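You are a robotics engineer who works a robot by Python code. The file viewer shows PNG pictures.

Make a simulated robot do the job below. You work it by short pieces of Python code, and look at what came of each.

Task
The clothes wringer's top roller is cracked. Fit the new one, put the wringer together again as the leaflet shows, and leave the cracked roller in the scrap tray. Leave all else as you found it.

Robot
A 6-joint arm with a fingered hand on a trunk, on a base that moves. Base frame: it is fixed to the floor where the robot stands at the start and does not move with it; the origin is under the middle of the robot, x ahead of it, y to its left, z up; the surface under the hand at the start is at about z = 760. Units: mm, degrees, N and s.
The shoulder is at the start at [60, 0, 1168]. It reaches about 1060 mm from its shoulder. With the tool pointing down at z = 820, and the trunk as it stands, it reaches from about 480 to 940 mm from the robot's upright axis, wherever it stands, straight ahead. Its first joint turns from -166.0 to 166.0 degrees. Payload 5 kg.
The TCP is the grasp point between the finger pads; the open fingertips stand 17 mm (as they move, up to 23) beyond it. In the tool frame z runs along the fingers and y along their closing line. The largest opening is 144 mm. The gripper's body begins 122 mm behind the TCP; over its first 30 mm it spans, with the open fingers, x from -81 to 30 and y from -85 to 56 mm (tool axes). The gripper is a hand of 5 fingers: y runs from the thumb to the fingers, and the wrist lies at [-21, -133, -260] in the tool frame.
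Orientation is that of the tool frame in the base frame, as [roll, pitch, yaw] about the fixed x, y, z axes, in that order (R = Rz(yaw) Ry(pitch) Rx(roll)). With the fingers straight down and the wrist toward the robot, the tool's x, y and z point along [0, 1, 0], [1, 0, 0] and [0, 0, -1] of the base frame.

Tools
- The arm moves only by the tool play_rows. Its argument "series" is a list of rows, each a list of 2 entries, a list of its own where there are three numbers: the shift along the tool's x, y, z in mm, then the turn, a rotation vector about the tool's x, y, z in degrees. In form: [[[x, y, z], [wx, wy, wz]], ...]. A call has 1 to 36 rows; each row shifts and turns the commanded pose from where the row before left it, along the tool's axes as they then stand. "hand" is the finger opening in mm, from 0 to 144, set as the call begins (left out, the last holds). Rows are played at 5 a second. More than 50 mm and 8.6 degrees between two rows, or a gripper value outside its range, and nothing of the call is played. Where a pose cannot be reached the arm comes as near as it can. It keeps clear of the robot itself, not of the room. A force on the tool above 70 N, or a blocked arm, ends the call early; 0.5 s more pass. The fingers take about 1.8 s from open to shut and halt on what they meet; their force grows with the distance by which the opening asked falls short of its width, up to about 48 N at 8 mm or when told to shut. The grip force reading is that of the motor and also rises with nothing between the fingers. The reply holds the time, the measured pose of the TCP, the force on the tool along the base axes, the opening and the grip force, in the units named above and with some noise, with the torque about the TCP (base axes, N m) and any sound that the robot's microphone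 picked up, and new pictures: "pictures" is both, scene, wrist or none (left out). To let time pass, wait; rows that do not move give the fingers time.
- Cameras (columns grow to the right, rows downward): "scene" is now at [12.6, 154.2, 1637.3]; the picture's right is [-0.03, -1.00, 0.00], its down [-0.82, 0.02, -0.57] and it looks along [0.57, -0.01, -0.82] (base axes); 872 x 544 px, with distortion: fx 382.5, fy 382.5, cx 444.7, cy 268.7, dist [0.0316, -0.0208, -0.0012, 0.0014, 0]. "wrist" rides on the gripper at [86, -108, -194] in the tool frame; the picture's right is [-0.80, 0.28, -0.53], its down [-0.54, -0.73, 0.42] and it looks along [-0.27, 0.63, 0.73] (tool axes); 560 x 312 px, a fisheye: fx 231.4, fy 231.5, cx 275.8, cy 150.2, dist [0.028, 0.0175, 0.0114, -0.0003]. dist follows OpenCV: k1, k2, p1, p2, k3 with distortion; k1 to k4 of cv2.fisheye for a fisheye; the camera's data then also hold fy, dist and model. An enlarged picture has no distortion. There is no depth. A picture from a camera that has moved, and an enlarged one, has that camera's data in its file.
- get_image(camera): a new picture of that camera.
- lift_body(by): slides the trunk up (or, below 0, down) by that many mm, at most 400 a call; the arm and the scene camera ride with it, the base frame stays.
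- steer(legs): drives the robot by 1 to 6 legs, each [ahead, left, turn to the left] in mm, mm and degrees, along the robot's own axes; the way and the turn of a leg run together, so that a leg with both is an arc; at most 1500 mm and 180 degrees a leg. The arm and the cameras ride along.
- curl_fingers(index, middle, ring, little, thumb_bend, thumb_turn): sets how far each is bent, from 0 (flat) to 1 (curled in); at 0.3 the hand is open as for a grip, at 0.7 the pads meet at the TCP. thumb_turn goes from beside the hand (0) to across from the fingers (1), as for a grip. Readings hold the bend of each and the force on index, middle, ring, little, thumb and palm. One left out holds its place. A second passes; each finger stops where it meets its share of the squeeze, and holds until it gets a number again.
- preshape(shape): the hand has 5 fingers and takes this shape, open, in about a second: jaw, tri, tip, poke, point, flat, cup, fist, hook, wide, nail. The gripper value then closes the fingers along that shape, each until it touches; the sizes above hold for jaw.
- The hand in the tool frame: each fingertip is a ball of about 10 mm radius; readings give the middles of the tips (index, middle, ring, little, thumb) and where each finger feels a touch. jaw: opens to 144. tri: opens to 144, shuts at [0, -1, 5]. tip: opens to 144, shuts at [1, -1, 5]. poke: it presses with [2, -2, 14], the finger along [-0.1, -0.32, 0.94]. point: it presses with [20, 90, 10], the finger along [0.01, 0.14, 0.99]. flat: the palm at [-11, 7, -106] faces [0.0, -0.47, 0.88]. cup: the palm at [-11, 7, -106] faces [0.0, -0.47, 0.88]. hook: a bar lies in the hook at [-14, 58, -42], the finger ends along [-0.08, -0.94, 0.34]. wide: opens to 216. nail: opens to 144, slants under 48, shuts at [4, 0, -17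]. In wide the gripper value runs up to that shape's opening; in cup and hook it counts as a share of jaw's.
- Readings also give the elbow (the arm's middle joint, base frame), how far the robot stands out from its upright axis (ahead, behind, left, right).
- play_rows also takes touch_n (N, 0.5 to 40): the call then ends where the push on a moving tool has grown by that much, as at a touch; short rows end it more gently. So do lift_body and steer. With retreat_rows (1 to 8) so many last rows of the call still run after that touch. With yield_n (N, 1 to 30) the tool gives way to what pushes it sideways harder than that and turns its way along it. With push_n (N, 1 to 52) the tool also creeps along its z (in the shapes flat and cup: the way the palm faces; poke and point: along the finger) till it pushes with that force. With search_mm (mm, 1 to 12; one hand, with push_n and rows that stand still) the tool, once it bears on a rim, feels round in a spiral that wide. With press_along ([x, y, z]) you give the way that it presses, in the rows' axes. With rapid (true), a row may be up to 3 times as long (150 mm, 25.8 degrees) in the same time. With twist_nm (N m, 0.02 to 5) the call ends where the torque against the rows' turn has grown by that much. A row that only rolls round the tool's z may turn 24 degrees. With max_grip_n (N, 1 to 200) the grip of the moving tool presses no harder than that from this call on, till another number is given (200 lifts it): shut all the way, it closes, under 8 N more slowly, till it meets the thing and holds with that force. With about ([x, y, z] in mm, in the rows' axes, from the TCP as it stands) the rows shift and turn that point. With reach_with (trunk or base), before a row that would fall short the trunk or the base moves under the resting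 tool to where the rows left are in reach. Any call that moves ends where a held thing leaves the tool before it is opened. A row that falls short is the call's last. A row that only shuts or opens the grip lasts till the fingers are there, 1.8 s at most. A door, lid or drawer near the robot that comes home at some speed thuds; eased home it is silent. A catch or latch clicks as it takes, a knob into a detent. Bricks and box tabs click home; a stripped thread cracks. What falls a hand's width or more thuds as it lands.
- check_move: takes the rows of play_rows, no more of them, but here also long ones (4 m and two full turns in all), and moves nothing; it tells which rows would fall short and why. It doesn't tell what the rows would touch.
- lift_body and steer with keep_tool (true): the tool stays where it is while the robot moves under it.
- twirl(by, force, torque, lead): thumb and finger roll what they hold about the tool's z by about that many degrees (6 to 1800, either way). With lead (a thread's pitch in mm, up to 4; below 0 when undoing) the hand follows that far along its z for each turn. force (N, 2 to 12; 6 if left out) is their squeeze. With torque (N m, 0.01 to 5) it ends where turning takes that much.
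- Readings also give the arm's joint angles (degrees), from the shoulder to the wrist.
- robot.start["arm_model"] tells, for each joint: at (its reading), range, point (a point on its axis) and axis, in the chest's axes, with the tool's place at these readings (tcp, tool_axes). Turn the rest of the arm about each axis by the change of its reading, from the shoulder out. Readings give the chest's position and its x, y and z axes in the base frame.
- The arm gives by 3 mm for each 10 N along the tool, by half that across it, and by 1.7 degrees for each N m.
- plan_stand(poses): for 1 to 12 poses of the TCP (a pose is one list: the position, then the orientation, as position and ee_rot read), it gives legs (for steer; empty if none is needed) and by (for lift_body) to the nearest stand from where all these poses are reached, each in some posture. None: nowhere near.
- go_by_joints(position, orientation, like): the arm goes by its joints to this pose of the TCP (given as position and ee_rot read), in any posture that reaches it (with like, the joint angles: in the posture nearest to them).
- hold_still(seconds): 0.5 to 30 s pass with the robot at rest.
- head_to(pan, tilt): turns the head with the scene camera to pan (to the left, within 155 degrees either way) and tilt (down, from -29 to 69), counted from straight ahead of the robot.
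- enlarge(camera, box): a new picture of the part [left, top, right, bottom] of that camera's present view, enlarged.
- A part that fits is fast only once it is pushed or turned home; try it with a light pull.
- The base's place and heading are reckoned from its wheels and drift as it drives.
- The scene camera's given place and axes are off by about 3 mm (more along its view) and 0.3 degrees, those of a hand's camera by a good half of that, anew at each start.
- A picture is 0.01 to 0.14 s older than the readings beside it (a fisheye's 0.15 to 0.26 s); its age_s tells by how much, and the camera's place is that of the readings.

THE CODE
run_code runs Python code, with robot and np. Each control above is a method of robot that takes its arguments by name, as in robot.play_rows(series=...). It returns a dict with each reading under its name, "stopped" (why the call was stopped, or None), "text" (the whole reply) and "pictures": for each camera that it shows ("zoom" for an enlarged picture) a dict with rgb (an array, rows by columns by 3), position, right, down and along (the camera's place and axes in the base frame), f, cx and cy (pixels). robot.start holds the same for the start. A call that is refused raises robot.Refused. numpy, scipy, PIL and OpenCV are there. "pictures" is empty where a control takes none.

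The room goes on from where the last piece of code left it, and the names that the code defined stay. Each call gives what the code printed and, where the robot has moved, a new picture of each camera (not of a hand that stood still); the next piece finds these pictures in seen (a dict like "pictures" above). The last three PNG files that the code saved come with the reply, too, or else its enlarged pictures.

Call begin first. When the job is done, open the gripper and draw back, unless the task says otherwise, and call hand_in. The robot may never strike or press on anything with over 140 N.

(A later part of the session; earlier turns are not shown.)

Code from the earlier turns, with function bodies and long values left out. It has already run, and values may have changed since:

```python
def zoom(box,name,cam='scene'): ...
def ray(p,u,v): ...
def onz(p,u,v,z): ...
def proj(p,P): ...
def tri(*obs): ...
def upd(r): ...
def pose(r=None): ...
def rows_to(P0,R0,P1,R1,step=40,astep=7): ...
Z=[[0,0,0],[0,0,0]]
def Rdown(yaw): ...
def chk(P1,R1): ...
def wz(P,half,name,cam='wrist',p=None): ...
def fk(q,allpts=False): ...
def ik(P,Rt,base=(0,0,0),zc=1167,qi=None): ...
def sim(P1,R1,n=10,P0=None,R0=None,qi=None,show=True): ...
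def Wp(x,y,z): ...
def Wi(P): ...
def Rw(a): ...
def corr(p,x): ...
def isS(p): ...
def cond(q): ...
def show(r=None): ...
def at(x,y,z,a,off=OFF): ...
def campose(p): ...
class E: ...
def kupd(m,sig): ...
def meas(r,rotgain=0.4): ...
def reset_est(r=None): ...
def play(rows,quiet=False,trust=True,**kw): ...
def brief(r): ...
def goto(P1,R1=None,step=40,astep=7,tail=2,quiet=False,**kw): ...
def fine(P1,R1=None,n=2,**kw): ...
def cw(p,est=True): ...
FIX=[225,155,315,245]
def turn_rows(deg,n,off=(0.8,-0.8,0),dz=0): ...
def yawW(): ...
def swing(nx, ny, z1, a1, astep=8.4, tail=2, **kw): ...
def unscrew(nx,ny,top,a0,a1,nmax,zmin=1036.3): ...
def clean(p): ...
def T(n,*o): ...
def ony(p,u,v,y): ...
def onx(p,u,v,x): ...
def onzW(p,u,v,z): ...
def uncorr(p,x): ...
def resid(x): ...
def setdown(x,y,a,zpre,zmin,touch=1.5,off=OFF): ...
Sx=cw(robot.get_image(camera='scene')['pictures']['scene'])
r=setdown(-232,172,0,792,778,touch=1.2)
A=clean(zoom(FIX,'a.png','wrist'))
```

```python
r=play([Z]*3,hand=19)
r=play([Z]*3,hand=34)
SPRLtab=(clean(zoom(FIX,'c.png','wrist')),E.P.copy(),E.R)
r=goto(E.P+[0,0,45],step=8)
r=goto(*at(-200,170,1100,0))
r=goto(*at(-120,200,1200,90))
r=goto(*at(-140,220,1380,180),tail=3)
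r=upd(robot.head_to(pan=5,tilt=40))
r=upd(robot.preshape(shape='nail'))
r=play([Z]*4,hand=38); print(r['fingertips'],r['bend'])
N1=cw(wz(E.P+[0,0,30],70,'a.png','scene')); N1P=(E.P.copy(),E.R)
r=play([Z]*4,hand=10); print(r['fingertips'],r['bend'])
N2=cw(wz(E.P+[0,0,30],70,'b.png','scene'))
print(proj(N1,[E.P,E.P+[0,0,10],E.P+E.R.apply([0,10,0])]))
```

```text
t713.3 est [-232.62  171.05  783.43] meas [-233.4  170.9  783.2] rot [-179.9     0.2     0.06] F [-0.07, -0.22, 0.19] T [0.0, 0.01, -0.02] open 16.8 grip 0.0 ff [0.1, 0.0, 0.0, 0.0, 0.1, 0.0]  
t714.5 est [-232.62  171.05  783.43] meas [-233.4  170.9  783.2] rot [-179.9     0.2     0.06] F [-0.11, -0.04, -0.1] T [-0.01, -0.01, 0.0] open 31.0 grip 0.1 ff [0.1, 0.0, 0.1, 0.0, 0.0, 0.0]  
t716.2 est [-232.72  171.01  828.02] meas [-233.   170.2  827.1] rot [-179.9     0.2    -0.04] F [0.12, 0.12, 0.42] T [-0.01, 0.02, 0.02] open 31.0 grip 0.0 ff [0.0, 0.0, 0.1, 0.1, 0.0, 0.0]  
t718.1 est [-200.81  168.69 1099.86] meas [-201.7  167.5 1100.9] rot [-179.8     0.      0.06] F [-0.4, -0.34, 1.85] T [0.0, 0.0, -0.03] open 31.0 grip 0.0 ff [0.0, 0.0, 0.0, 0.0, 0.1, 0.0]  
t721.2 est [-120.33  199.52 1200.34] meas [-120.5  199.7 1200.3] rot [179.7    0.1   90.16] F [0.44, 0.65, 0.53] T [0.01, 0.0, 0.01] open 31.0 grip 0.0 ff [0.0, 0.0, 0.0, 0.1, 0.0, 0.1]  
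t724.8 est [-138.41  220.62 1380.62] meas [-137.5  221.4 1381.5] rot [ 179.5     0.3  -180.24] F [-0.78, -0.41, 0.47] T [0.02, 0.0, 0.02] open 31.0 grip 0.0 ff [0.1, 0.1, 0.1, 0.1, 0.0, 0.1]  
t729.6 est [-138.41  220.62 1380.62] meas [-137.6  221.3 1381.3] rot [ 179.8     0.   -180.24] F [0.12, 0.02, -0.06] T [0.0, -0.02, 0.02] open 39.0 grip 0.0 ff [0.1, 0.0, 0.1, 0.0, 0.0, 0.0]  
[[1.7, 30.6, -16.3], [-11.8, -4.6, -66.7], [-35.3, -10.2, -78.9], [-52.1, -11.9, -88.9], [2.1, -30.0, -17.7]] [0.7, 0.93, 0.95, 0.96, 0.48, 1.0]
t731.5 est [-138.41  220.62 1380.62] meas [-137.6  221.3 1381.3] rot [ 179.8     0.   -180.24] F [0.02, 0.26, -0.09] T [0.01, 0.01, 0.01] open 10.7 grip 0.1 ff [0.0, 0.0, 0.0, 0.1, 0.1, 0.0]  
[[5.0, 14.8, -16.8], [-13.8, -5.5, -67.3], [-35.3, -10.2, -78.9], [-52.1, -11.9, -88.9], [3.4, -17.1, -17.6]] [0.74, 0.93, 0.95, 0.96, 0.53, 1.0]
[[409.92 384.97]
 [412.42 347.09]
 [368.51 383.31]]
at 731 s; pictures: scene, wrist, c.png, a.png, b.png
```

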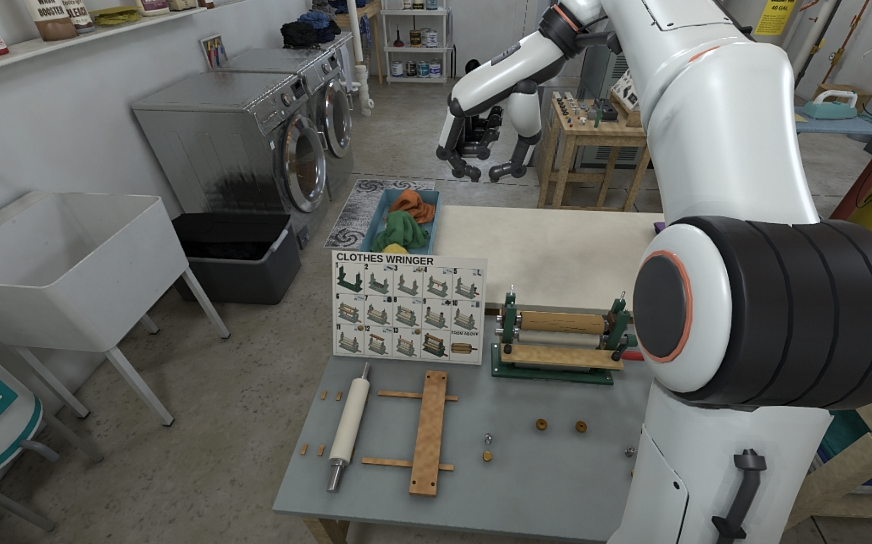

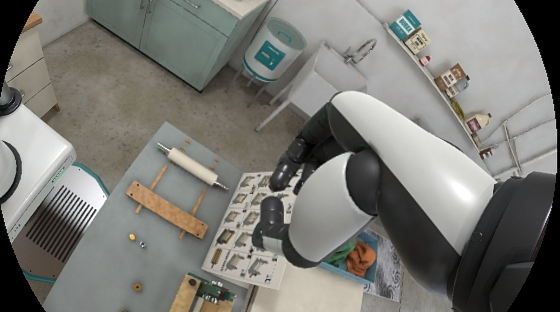

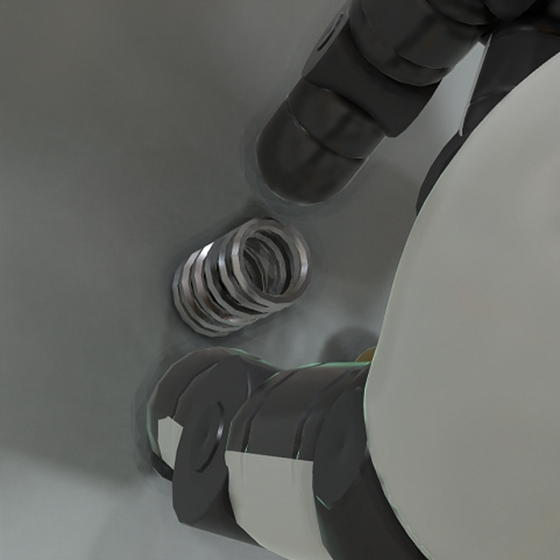

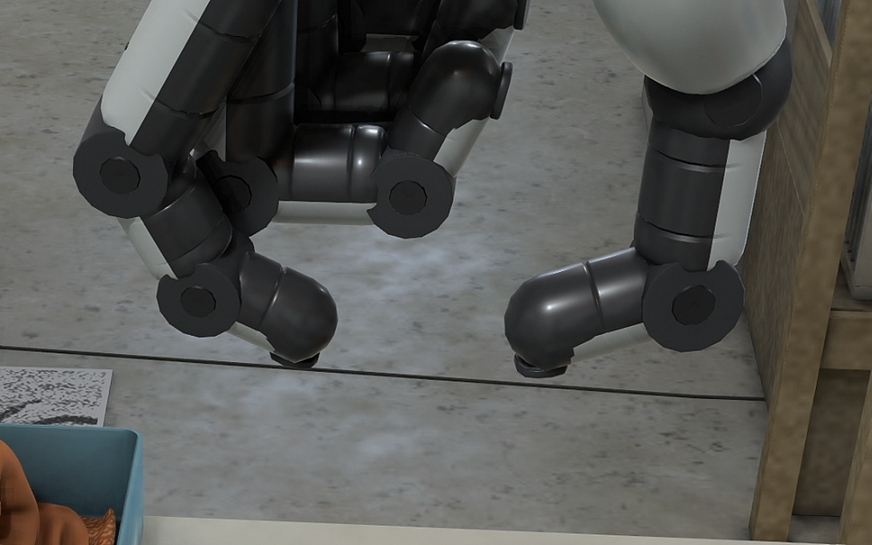

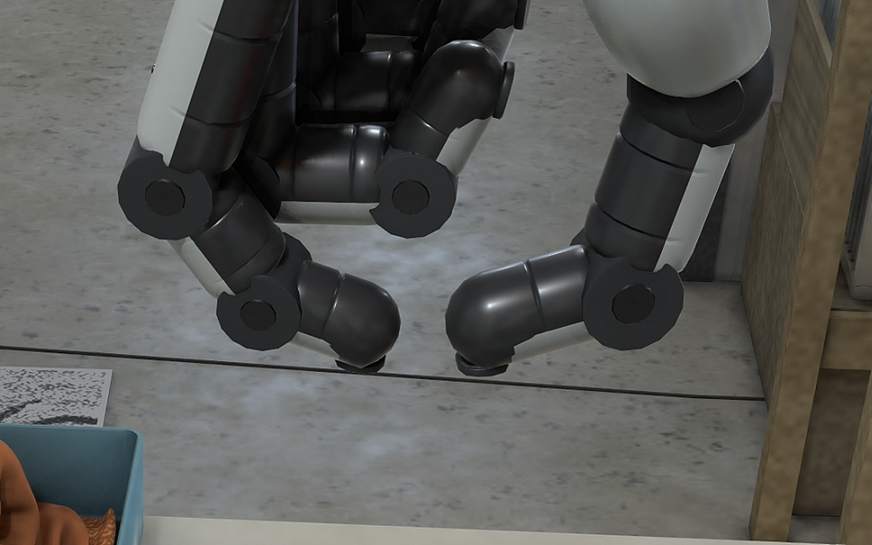

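```python
r=upd(robot.head_to(pan=-1.5,tilt=55))
r=upd(robot.preshape(shape='tri'))
r=goto(*at(-120,200,1200,90),hand=42)
r=goto(*at(-40,130,1075,0))
r=fine(*at(-30,150,1060,10),n=2); print(r['fingertips'],r['opening'])
U4=clean(wz(Wp(0,125,965),36,'a.png'))
r=fine(*at(-55,80,1060,10),n=2)
U5=clean(wz(Wp(0,120,965),36,'b.png'))
```

```text
t736.7 est [-120.21  198.55 1200.59] meas [-120.   198.8 1201.2] rot [179.9    0.    89.96] F [0.04, -0.34, -0.01] T [0.01, -0.01, 0.01] open 42.8 grip 0.0 ff [0.0, 0.1, 0.0, 0.1, 0.1, 0.1]  
t739.8 est [ -40.45  130.08 1074.36] meas [ -39.7  130.5 1074.2] rot [179.9   -0.2   -0.24] F [0.14, -0.33, 0.45] T [0.03, 0.0, -0.03] open 42.8 grip 0.1 ff [0.0, 0.0, 0.0, 0.0, 0.1, 0.1]  
t741.8 est [ -30.35  149.13 1060.  ] meas [ -30.6  149.5 1058.3] rot [-179.7     0.1    10.16] F [-0.22, 0.06, 0.09] T [-0.02, 0.0, -0.02] open 42.8 grip 0.0 ff [0.0, 0.0, 0.0, 0.0, 0.0, 0.0]  
[[12.9, 30.5, 5.6], [-12.8, 31.8, 5.5], [-35.4, -9.6, -78.5], [-51.6, -12.3, -86.2], [0.2, -31.8, 3.8]] 42.8
t743.9 est [ -55.22   79.18 1060.05] meas [ -55.1   78.6 1059.5] rot [179.8   -0.2   10.26] F [-0.12, 0.2, -0.19] T [0.0, -0.01, -0.01] open 42.8 grip 0.0 ff [0.1, 0.0, 0.0, 0.0, 0.0, 0.1]
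at 744 s; pictures: scene, wrist, a.png, b.png
```

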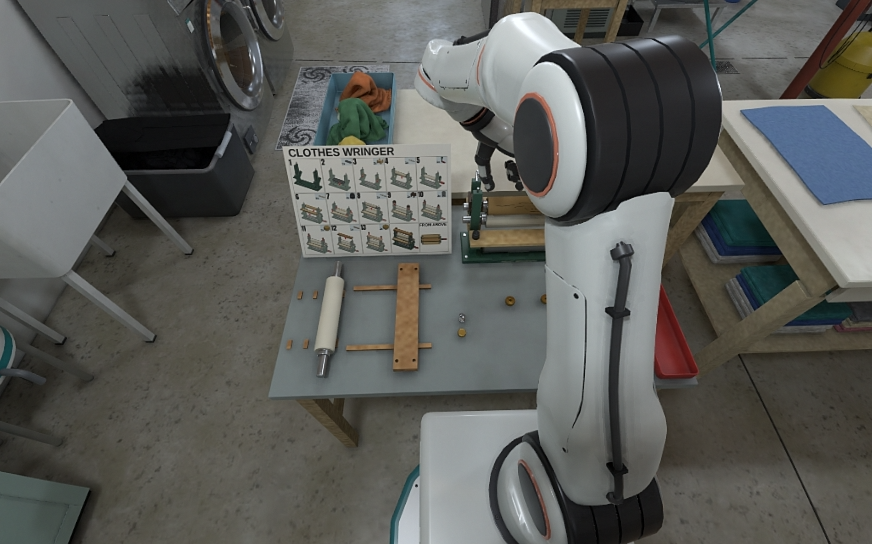

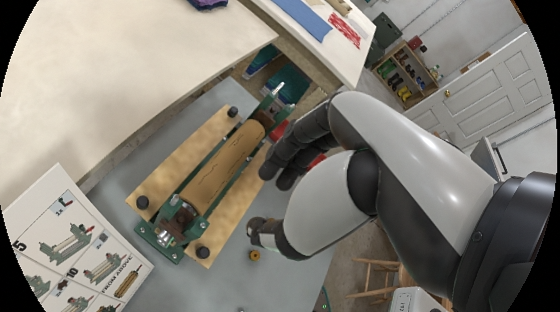

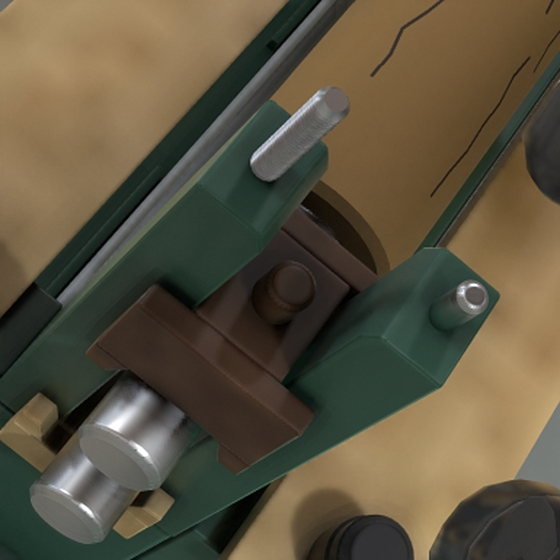

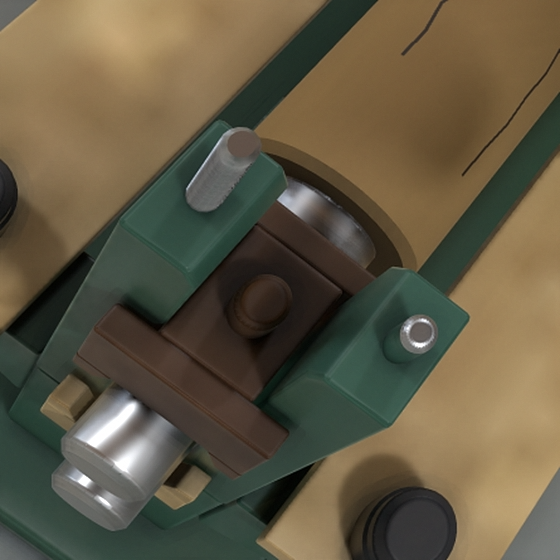

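```python
T('stud',(U4,335,101),(U5,243,146));T('pin',(U4,472,296),(U5,420,332));T('peg',(U4,293,282),(U5,267,298))
T('fl bo',(U4,139,301),(U5,97,329));T('fl fo',(U4,299,435),(U5,270,456));T('fl fi',(U4,315,415),(U5,288,434))
for n,uv in dict(body1=(161,331),body2=(253,401),body3=(257,224),body4=(343,290),ifl1=(278,202),ifl2=(373,277),fbo=(97,329),fbi=(115,305),ffi=(288,434),ffo=(270,456)).items(): print(n,onzW(U5,*uv,966.5))
for n,uv in dict(bpi=(189,272),bpi2=(287,171),fpi=(330,379),fpi2=(402,266),fpo=(391,426),fpo2=(470,318)).items(): print(n,onzW(U5,*uv,1002))
print('roller end',onx(U5,345,172,0),onx(U5,335,186,0),onzW(U5,345,172,955.7),onzW(U5,335,186,953))
```

```text
stud [  19.5  129.6 1031.5] [0.6, 0.6]
pin [ -20.1  129.5 1012.9] [0.4, 0.4]
peg [  0.7 129.3 975.2] [0.6, 0.6]
fl bo [ 19.2 147.  967.2] [1.0, 1.0]
fl fo [-18.  146.7 965.4] [0.4, 0.4]
fl fi [-18.  142.7 967.4] [0.4, 0.4]
body1 [ 10.09 141.66 966.5 ]
body2 [ -9.96 141.82 966.5 ]
body3 [ 10.07 118.33 966.5 ]
body4 [ -9.88 118.31 966.5 ]
ifl1 [  9.9  113.04 966.5 ]
ifl2 [-12.72 113.24 966.5 ]
fbo [ 18.35 147.18 966.5 ]
fbi [ 18.89 142.68 966.5 ]
ffi [-18.4  142.68 966.5 ]
ffo [-18.29 147.03 966.5 ]
bpi [  12.89  140.2  1002.  ]
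bpi2 [  12.15  119.19 1002.  ]
fpi [ -14.85  140.24 1002.  ]
fpi2 [ -12.64  119.88 1002.  ]
fpo [ -27.23  140.34 1002.  ]
fpo2 [ -27.19  119.76 1002.  ]
roller end [  0.    22.48 739.79] [  0.    37.85 768.5 ] [  3.99  97.44 955.7 ] [  3.61  99.87 953.  ]
at 744 s; pictures: none, as the robot has not moved
```

```python
O0=np.zeros(3)
r=fine(*at(0.5,130.3,1055,0,O0),n=2,hand=39); print(r['fingertips'],r['opening'])
r=goto(*at(0.5,130.3,1020,0,O0),step=4,touch_n=2)
r=goto(*at(0.5,130.3,988,0,O0),step=3,touch_n=2)
assert not r['stopped']
r=fine(*at(0.5,130.3,988,0,O0),n=1)
A=clean(zoom([205,150,305,250],'a.png','wrist'))
r=goto(*at(0.5,130.3,964,0,O0),step=1,touch_n=2); show(); print(r['fingertips'])
A=clean(zoom([205,150,305,250],'b.png','wrist'))
```

```text
t746.1 est [   0.66  130.04 1054.88] meas [   1.1  128.8 1054.3] rot [-180.     -0.1    -0.24] F [0.07, -0.03, -0.21] T [0.0, 0.02, -0.01] open 39.6 grip 0.0 ff [0.0, 0.1, 0.0, 0.0, 0.0, 0.0]  
[[11.3, 29.8, 4.6], [-13.6, 30.5, 5.7], [-35.2, -9.6, -78.9], [-50.3, -12.6, -89.0], [0.3, -29.9, 4.0]] 39.6
t748.5 est [   0.7   130.03 1020.  ] meas [   1.3  129.1 1019.9] rot [-180.     -0.1    -0.14] F [-0.15, -0.01, -0.04] T [0.0, -0.03, -0.01] open 39.6 grip 0.1 ff [0.0, 0.1, 0.0, 0.0, 0.0, 0.0]  
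t751.3 est [  0.54 130.07 988.05] meas [  0.6 128.7 988.2] rot [-180.      0.      0.26] F [0.21, -0.02, -0.58] T [0.0, -0.03, 0.0] open 39.6 grip 0.0 ff [0.1, 0.0, 0.1, 0.0, 0.1, 0.1]  
t752.2 est [  0.5 130.3 988. ] meas [  0.7 128.7 988.2] rot [-180.      0.      0.26] F [-0.12, 0.15, 0.01] T [0.01, -0.01, -0.01] open 39.6 grip 0.2 ff [0.0, 0.0, 0.0, 0.1, 0.0, 0.0]  
t756.7 est [  0.5 130.3 969.1] meas [  1.1 129.4 969.1] rot [-180.      0.      0.26] F [0.5, -0.6, 1.3] T [-0.04, -0.02, -0.01] open 39.8 grip 0.0 ff [0.4, 0.0, 0.0, 0.1, 0.0, 0.0] STOP: stopped in row 20: the force on the tool changed by as much as was asked; the commanded pose now lies on the row's line, as far along as the tool got 
W [  1.1 129.4 969.1] yaw 0.3 tips [11.3, 29.8, 4.6] [0.3, -29.9, 4.0] touch [[6.2, 30.9, 17.3], None, None, None, None] mean None q [-17.0, 42.4, 0.0, 77.6, -63.1, 89.9, 94.3]
[[11.3, 29.8, 4.6], [-13.6, 30.5, 5.7], [-35.2, -9.6, -78.9], [-50.3, -12.6, -89.0], [0.3, -29.9, 4.0]]
at 757 s; pictures: scene, wrist, a.png, b.png
```

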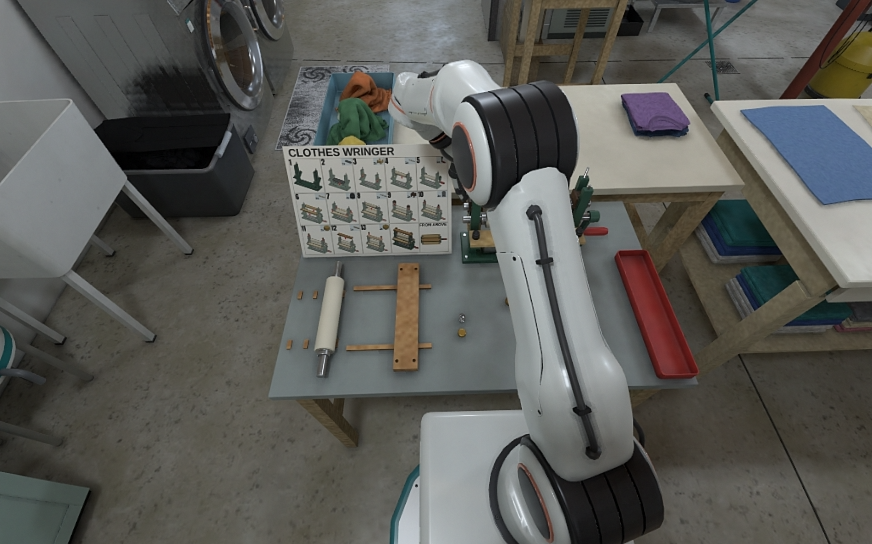

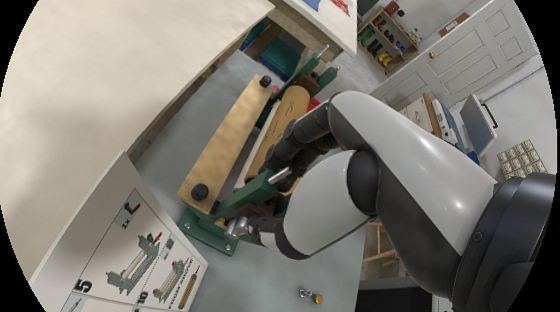

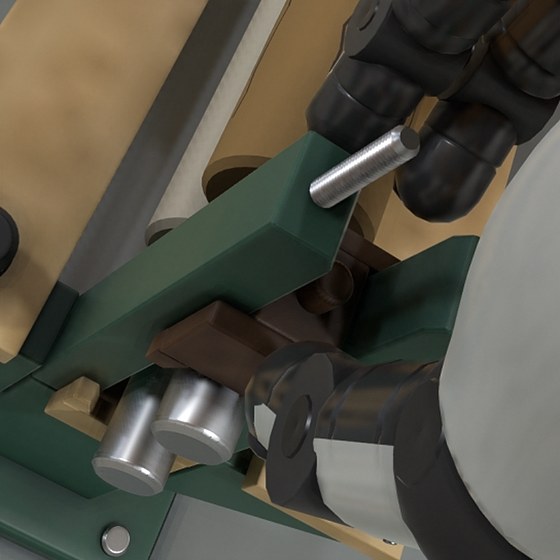

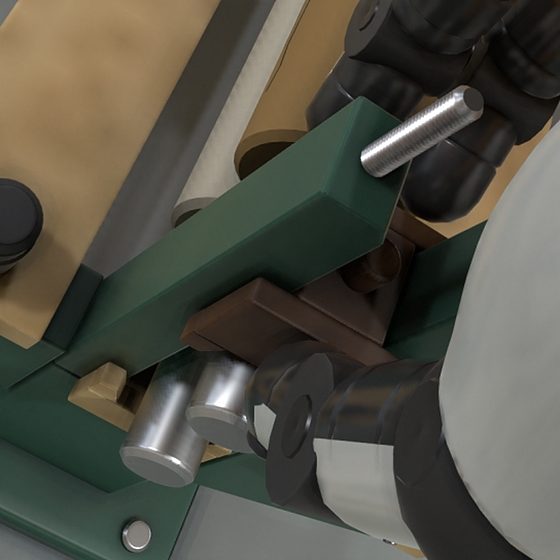

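```python
r=play([[[0,0,-0.6],[0,0,0]],Z,Z],trust=False)
r=play([Z]*3,hand=33,max_grip_n=4,trust=False); show(); print(r['fingertips'])
r=play([[[0,0,0.6],[0,0,0]]]*10,touch_n=2); show()
r=play([Z]*3,trust=False); show(); print(r['fingertips'])
A=clean(zoom([205,150,305,250],'b.png','wrist'))
```

```text
t757.8 est [  0.5 130.3 969.7] meas [  1.2 129.4 969. ] rot [-180.      0.      0.26] F [0.22, -0.21, 0.9] T [-0.01, -0.01, 0.01] open 39.6 grip 0.0 ff [0.4, 0.2, 0.1, 0.0, 0.0, 0.0]  
t759.3 est [  0.5 130.3 969.7] meas [  1.  129.4 969.1] rot [-180.      0.      0.26] F [-0.08, 0.05, 0.86] T [-0.01, 0.0, 0.02] open 33.7 grip 3.8 ff [0.8, 2.3, 0.0, 0.1, 2.9, 0.0]  
W [  1.01 129.43 969.1 ] yaw 0.3 tips [11.7, 27.3, 4.8] [0.3, -26.8, 4.6] touch [[11.8, 18.7, 4.3], [-11.6, 16.8, 5.6], None, None, [0.3, -18.2, 3.9]] mean [-0.08, 0.05, 0.86] q [-17.0, 42.4, 0.0, 77.6, -63.1, 89.9, 94.3]
[[11.7, 27.3, 4.8], [-12.0, 26.5, 4.6], [-34.6, -8.1, -87.6], [-51.9, -9.6, -94.6], [0.3, -26.8, 4.6]]
t761.1 est [  0.5 130.3 967.2] meas [  0.6 128.7 967.2] rot [-180.      0.      0.26] F [0.3, 0.1, 0.1] T [-0.05, -0.01, 0.02] open 34.2 grip 3.0 ff [1.7, 1.7, 0.1, 0.0, 2.5, 0.0] STOP: stopped in row 7: the force on the tool changed by as much as was asked; the commanded pose now lies on the row's line, as far along as the tool got 
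W [  0.57 128.73 967.2 ] yaw 0.3 tips [13.0, 26.0, 5.2] [0.6, -28.1, 4.1] touch [[11.1, 20.6, 8.3], [-12.7, 17.3, 4.7], None, None, [0.2, -16.9, 3.8]] mean None q [-17.1, 42.6, 0.0, 77.7, -63.1, 89.7, 94.5]
t761.9 est [  0.5 130.3 967.2] meas [  0.6 128.7 967.2] rot [-180.      0.      0.26] F [0.09, 0.01, -0.14] T [-0.02, -0.02, 0.02] open 33.8 grip 4.3 ff [1.9, 2.0, 0.0, 0.0, 3.0, 0.0]  
W [  0.57 128.73 967.2 ] yaw 0.3 tips [13.0, 26.0, 5.2] [0.9, -27.7, 4.6] touch [[11.3, 22.2, 7.5], [-12.8, 17.1, 4.6], None, None, [-0.4, -17.7, 4.4]] mean [0.09, 0.01, -0.14] q [-17.1, 42.5, 0.0, 77.7, -63.0, 89.6, 94.6]
[[13.0, 26.0, 5.2], [-12.5, 24.4, 4.8], [-34.8, -8.5, -88.7], [-50.8, -8.9, -96.1], [0.9, -27.7, 4.6]]
at 762 s; pictures: scene, wrist, b.png
```

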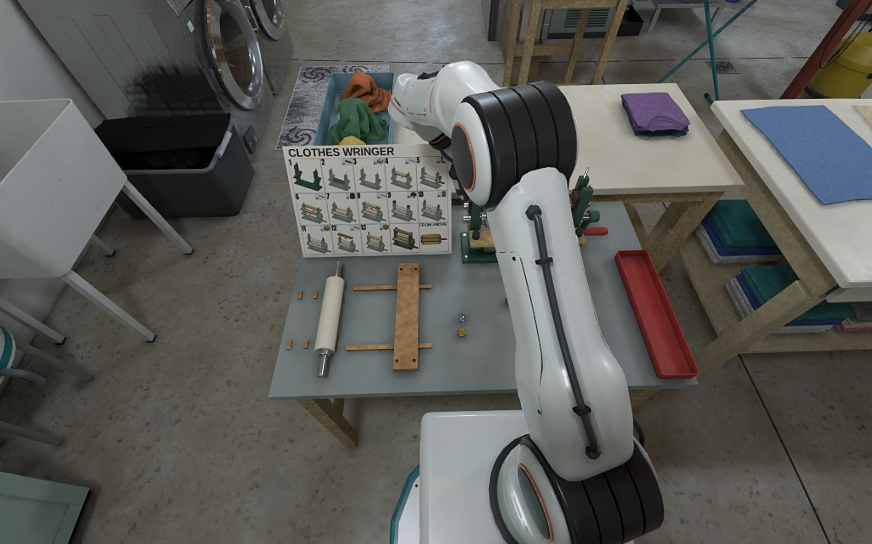

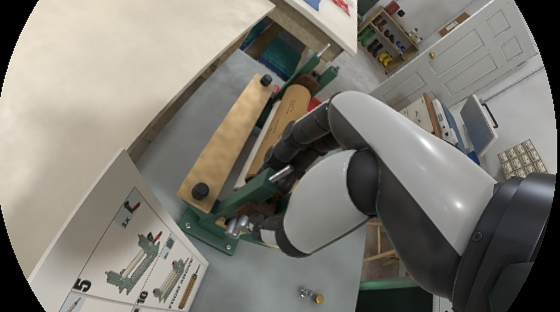

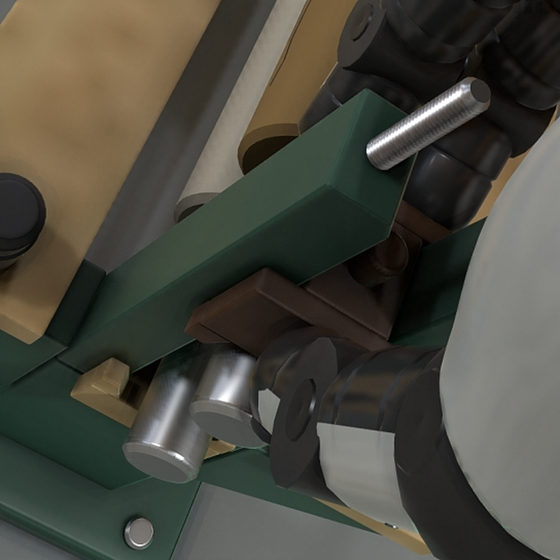

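```python
r=play([Z]*4,hand=0,max_grip_n=10,trust=False); show(); print(r['fingertips'])
BFIX=[215,150,315,250]
BLKL0=(clean(zoom(BFIX,'a.png','wrist')),E.P.copy(),E.R)
for i in range(2):
    r=play([[[0,0,-1.5],[0,0,0]]]*5+[Z]*3,touch_n=4,trust=False); show()
    if r['stopped']: break
A=clean(zoom(BFIX,'b.png','wrist'))
```

```text
t762.9 est [  0.5 130.3 967.2] meas [  0.5 128.6 967.3] rot [-180.      0.      0.26] F [-0.42, 0.42, 0.43] T [-0.01, -0.08, 0.04] open 31.5 grip 9.8 ff [4.7, 5.5, 0.0, 0.0, 9.5, 0.0]  
W [  0.54 128.63 967.3 ] yaw 0.3 tips [12.0, 25.6, 4.2] [1.2, -26.2, 2.8] touch [[11.8, 19.3, 5.8], [-12.5, 16.6, 4.8], None, None, [0.6, -17.7, 3.8]] mean [-0.42, 0.42, 0.43] q [-17.1, 42.5, 0.0, 77.7, -63.0, 89.6, 94.5]
[[12.0, 25.6, 4.2], [-12.6, 25.1, 6.0], [-34.5, -5.1, -93.2], [-52.0, -7.1, -100.3], [1.2, -26.2, 2.8]]
t764.7 est [  0.5 130.3 974.7] meas [  0.1 129.5 976.2] rot [-180.      0.      0.26] F [-0.46, 0.33, -0.45] T [0.0, 0.02, 0.03] open 31.5 grip 10.1 ff [3.9, 5.4, 0.0, 0.0, 9.5, 0.0]  
W [  0.09 129.51 976.2 ] yaw 0.3 tips [12.0, 25.6, 4.2] [1.2, -26.2, 2.8] touch [[12.2, 18.5, 5.4], [-11.6, 16.6, 5.3], None, None, [0.0, -17.9, 3.3]] mean [-0.46, 0.33, -0.45] q [-17.1, 41.9, 0.0, 77.5, -63.2, 90.4, 93.8]
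t766.5 est [  0.5 130.3 982.2] meas [ -0.7 128.6 982.9] rot [-180.      0.      0.26] F [-0.28, -0.05, -0.4] T [-0.01, 0.02, -0.02] open 31.6 grip 10.0 ff [3.5, 5.9, 0.0, 0.1, 9.7, 0.0]  
W [ -0.72 128.62 982.9 ] yaw 0.3 tips [12.0, 25.6, 4.2] [1.2, -26.2, 2.8] touch [[12.1, 17.7, 4.5], [-12.3, 16.7, 4.1], None, None, [-0.2, -18.7, 4.0]] mean [-0.28, -0.05, -0.4] q [-17.1, 41.4, 0.0, 77.3, -63.4, 91.2, 93.0]
at 767 s; pictures: scene, wrist, a.png, b.png
```

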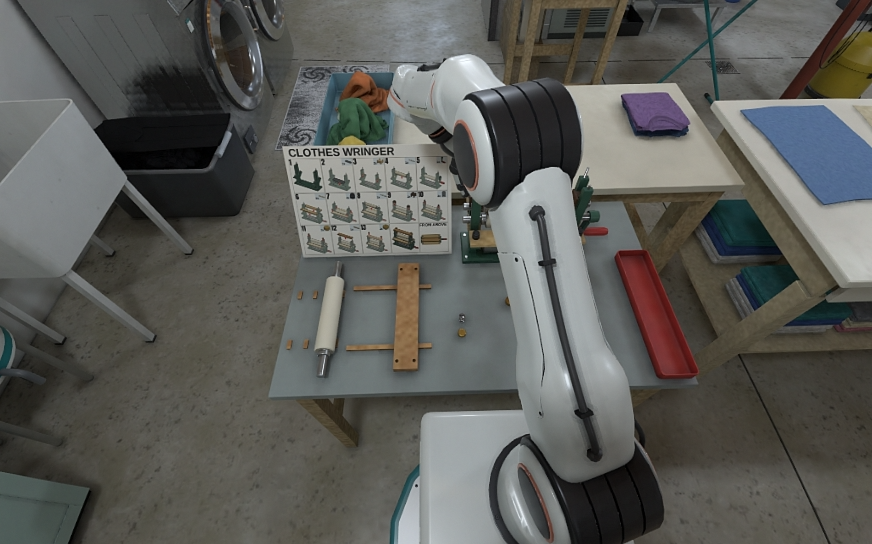

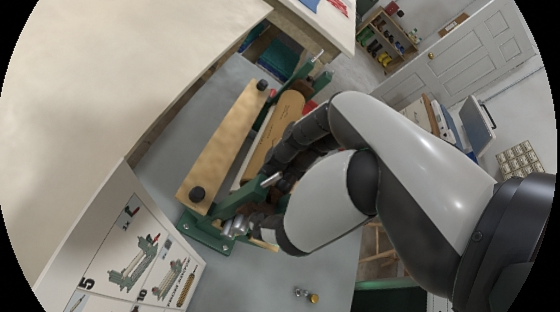

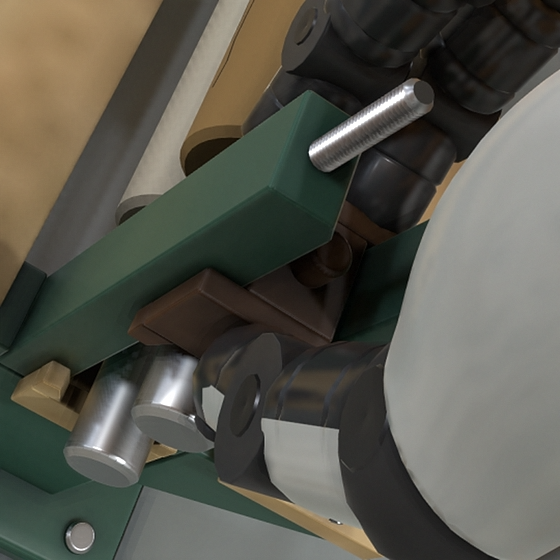

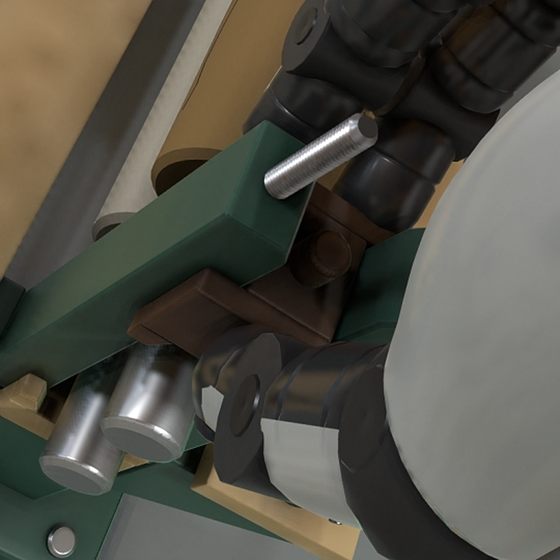

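```python
REFL={}
r=play([[[0,0,-2.5],[0,0,0]]]*12+[Z]*3,touch_n=4); assert not r['stopped']
r=play([[[0,0,-2.5],[0,0,0]]]*7+[Z]*3,touch_n=4); assert not r['stopped']
REFL[1030]=(clean(zoom(BFIX,'a.png','wrist')),E.P.copy(),E.R)
r=play([[[0,0,-2],[0,0,0]]]*5+[Z]*3,touch_n=4); assert not r['stopped']
REFL[1040]=(clean(zoom(BFIX,'b.png','wrist')),E.P.copy(),E.R)
r=play([[[0,0,-3],[0,0,0]]]*15+[Z]*3,touch_n=4); show()
REFL[1085]=(clean(zoom(BFIX,'c.png','wrist')),E.P.copy(),E.R)
```

```text
t769.7 est [   0.53  130.28 1013.2 ] meas [   0.1  129.8 1013.5] rot [-180.      0.      0.26] F [0.73, 0.04, -0.22] T [0.0, 0.01, 0.03] open 29.7 grip 9.9 ff [3.1, 6.3, 0.0, 0.0, 9.4, 0.0]  
t771.9 est [   0.62  130.11 1030.34] meas [   0.2  128.9 1030.1] rot [-180.      0.      0.26] F [-0.11, -0.05, 0.03] T [0.0, -0.02, 0.01] open 29.7 grip 9.8 ff [3.2, 6.3, 0.1, 0.0, 9.5, 0.0]  
t773.7 est [   0.81  130.11 1040.54] meas [   1.   128.9 1040. ] rot [-180.      0.      0.26] F [0.05, 0.14, 0.43] T [0.0, -0.01, -0.01] open 29.7 grip 10.0 ff [3.2, 6.4, 0.0, 0.0, 9.7, 0.1]  
t777.6 est [   0.92  130.24 1085.44] meas [   0.9  131.5 1085.7] rot [-180.      0.      0.26] F [0.07, -0.16, -0.2] T [-0.02, -0.01, -0.02] open 31.3 grip 10.3 ff [3.5, 6.1, 0.0, 0.0, 9.9, 0.0]  
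W [   0.92  131.45 1085.7 ] yaw 0.3 tips [11.4, 26.1, 6.2] [1.0, -27.3, 4.2] touch [[12.8, 17.8, 6.4], [-12.6, 16.2, 5.0], None, None, [0.3, -17.6, 4.8]] mean [0.07, -0.16, -0.2] q [-17.1, 35.9, 0.0, 71.3, -67.7, 103.6, 80.8]
at 778 s; pictures: scene, wrist, a.png, b.png, c.png
```

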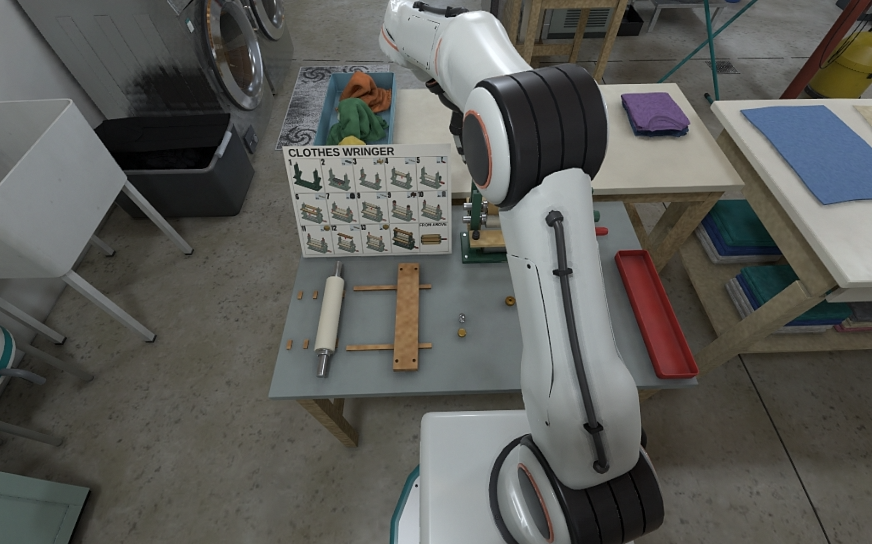

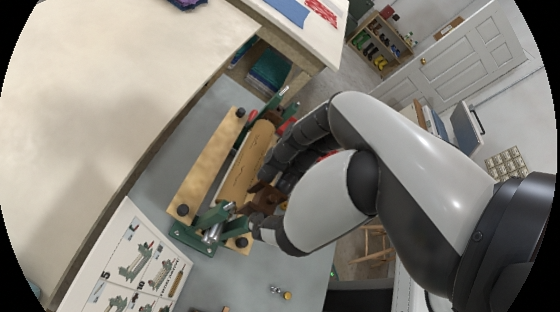

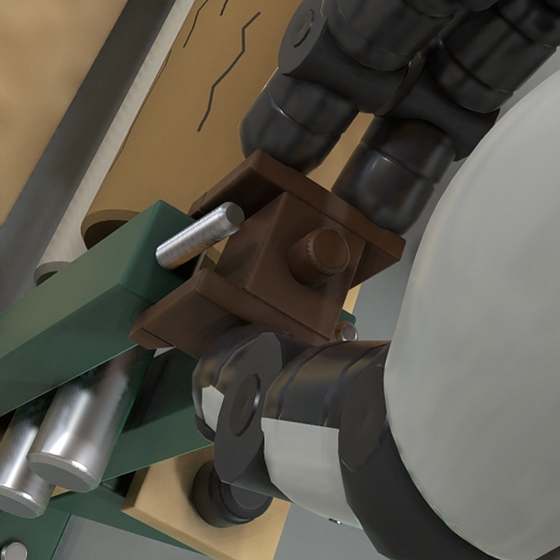

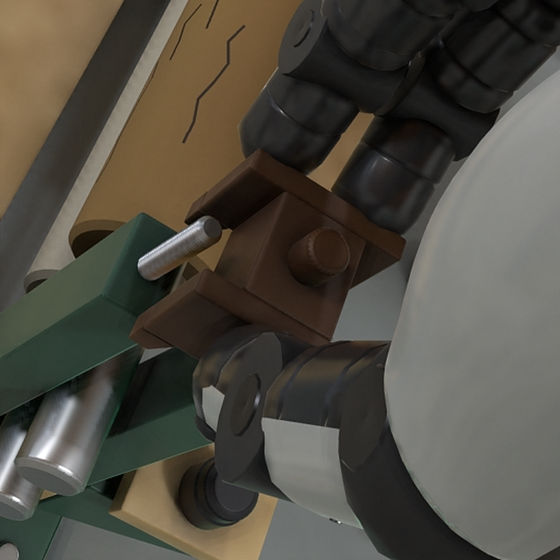

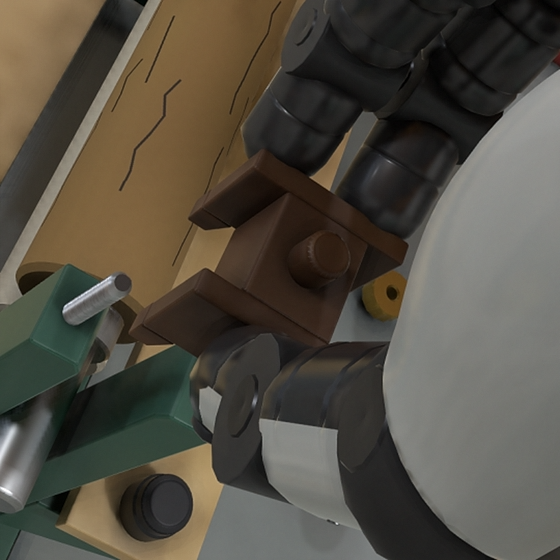

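```python
r=goto(*at(-180,165,1070,0,O0),step=25)
r=setdown(-180,165,0,803,786,touch=1.5,off=O0)
A=clean(zoom(BFIX,'a.png','wrist'))
```

```text
t779.9 est [-179.79  165.08 1070.35] meas [-180.9  164.8 1070. ] rot [180.     0.1   -0.04] F [-1.01, 0.0, -0.06] T [0.0, 0.0, 0.01] open 31.5 grip 9.7 ff [3.5, 6.3, 0.0, 0.0, 9.7, 0.0]  
t782.2 est [-180.14  165.12  816.63] meas [-181.1  164.7  816.7] rot [180.     0.2   -0.04] F [0.21, 0.31, -1.4] T [0.02, 0.03, -0.04] open 31.4 grip 10.4 ff [3.6, 6.0, 0.0, 0.1, 9.7, 0.0]  
t783.0 est [-180.04  165.03  803.02] meas [-180.5  164.8  804.2] rot [180.     0.2   -0.04] F [-0.14, -0.21, -0.58] T [0.04, 0.0, -0.03] open 31.5 grip 10.0 ff [3.6, 6.2, 0.1, 0.0, 9.7, 0.0]  
t786.0 est [-180.02  165.02  794.6 ] meas [-179.7  164.8  794.6] rot [180.     0.2   -0.04] F [-0.8, 0.0, 0.6] T [-0.01, -0.01, 0.0] open 33.1 grip 10.1 ff [3.8, 6.1, 0.0, 0.0, 9.9, 0.0] STOP: stopped in row 12: the force on the tool changed by as much as was asked; the commanded pose now lies on the row's line, as far along as the tool got 
t786.8 est [-180.02  165.02  794.6 ] meas [-179.7  164.7  794.7] rot [180.     0.2   -0.04] F [-0.34, 0.2, -0.44] T [0.06, 0.02, 0.0] open 33.1 grip 10.4 ff [3.6, 6.1, 0.0, 0.1, 9.9, 0.1]  
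W [-179.75  164.68  794.7 ] yaw -0.0 tips [13.6, 25.6, 6.0] [1.1, -26.3, 2.8] touch [[12.9, 18.9, 4.4], [-12.1, 17.3, 5.2], None, None, [0.0, -17.9, 4.4]] mean [-0.34, 0.2, -0.44] q [-27.1, 42.1, 0.0, 110.7, -58.5, 63.3, 132.5]
at 787 s; pictures: scene, wrist, a.png
```

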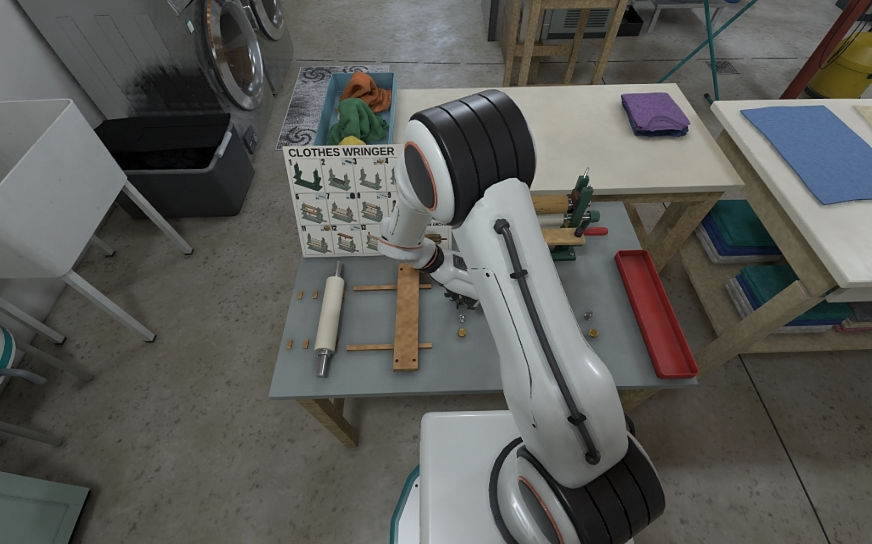

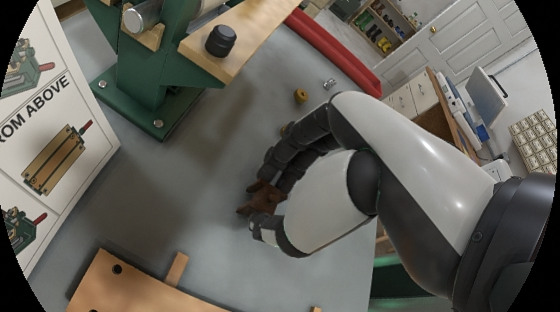

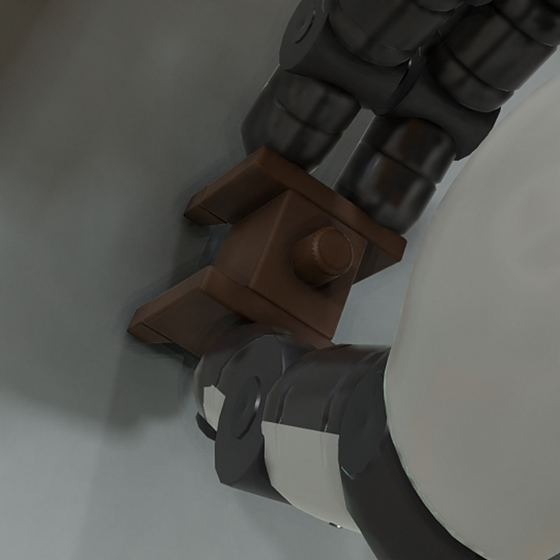

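```python
r=play([[[0,0,0.3],[0,0,0]],Z,Z],trust=False,quiet=True)
r=play([Z]*3,hand=44)
BLKLtab=(clean(zoom(BFIX,'c.png','wrist')),E.P.copy(),E.R)
r=goto(E.P+[0,0,45],step=8)
r=goto(*at(-180,165,1070,0,O0))
r=goto(*at(-40,-129,1070,0,O0),hand=39)
r=fine(*at(0.5,-130.5,1055,0,O0),n=2); print(r['fingertips'],r['opening'])
r=goto(*at(0.5,-130.5,1020,0,O0),step=4,touch_n=2)
r=goto(*at(0.5,-130.5,988,0,O0),step=3,touch_n=2)
assert not r['stopped']
r=fine(*at(0.5,-130.5,988,0,O0),n=1)
A=clean(zoom(BFIX,'a.png','wrist'))
r=goto(*at(0.5,-130.5,966,0,O0),step=1,touch_n=2); show(); print(r['fingertips'])
A=clean(zoom(BFIX,'b.png','wrist'))
```

```text
t789.4 est [-179.92  164.97  795.24] meas [-179.7  164.7  794.6] rot [180.     0.2   -0.04] F [-0.12, -0.19, -0.1] T [-0.03, -0.02, 0.0] open 44.5 grip 0.0 ff [0.2, 0.0, 0.0, 0.0, 0.0, 0.1]  
t791.1 est [-179.96  164.89  840.04] meas [-181.1  163.7  839.7] rot [180.     0.2   -0.04] F [-0.14, 0.03, 0.39] T [0.0, 0.02, 0.0] open 44.5 grip 0.1 ff [0.0, 0.1, 0.0, 0.0, 0.0, 0.1]  
t792.9 est [-180.14  165.25 1069.72] meas [-180.8  165.  1069.4] rot [-179.8     0.     -0.04] F [-0.01, -0.31, 1.53] T [0.03, 0.01, 0.03] open 44.5 grip 0.0 ff [0.0, 0.1, 0.0, 0.0, 0.0, 0.0]  
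t796.0 est [ -41.44 -128.72 1070.94] meas [ -42.8 -128.1 1071.4] rot [179.9   -0.1    0.06] F [0.36, -0.3, 0.01] T [0.0, -0.01, 0.01] open 37.2 grip 0.1 ff [0.0, 0.0, 0.0, 0.1, 0.0, 0.0]  
t798.0 est [   0.47 -130.7  1055.1 ] meas [   0.4 -131.5 1054.6] rot [179.9   -0.1    0.06] F [0.07, -0.08, 0.14] T [-0.01, 0.01, 0.03] open 37.2 grip 0.1 ff [0.0, 0.1, 0.0, 0.1, 0.0, 0.0]  
[[13.6, 28.6, 6.1], [-11.7, 29.2, 4.4], [-36.1, -10.0, -78.3], [-52.2, -11.4, -87.8], [-0.4, -30.1, 5.2]] 37.2
t800.4 est [   0.73 -130.68 1020.06] meas [   1.3 -131.7 1019.8] rot [179.9   -0.1    0.06] F [-0.58, -0.08, 0.1] T [0.0, 0.03, 0.01] open 37.2 grip 0.1 ff [0.1, 0.0, 0.1, 0.0, 0.0, 0.0]  
t803.2 est [   0.59 -130.51  987.92] meas [   1.7 -130.1  986.8] rot [179.9   -0.1    0.06] F [-0.4, 0.0, -0.38] T [0.0, -0.02, 0.01] open 37.2 grip 0.1 ff [0.0, 0.0, 0.0, 0.0, 0.0, 0.0]  
t804.1 est [   0.5 -130.5  988. ] meas [   1.8 -130.1  986.9] rot [179.9   -0.1    0.06] F [-0.31, -0.02, 0.21] T [0.01, 0.03, 0.0] open 37.2 grip 0.1 ff [0.0, 0.1, 0.1, 0.0, 0.1, 0.1]  
t808.5 est [   0.5 -130.5  971.3] meas [  -0.1 -130.1  971.3] rot [-180.     -0.1     0.06] F [0.9, -0.5, 0.5] T [-0.01, 0.0, 0.0] open 37.2 grip 0.1 ff [0.1, 0.0, 0.0, 0.0, 0.4, 0.0] STOP: stopped in row 19: the force on the tool changed by as much as was asked; the commanded pose now lies on the row's line, as far along as the tool got 
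W [  -0.11 -130.07  971.3 ] yaw 0.1 tips [13.6, 28.6, 6.1] [1.1, -30.0, 4.5] touch [None, None, None, None, [1.2, -34.2, 17.9]] mean None q [6.6, 38.8, 0.0, 83.4, -62.9, 71.3, 86.3]
[[13.6, 28.6, 6.1], [-11.7, 29.2, 4.4], [-36.1, -10.0, -78.3], [-52.2, -11.4, -87.8], [1.1, -30.0, 4.5]]
at 808 s; pictures: scene, wrist, c.png, a.png, b.png
```

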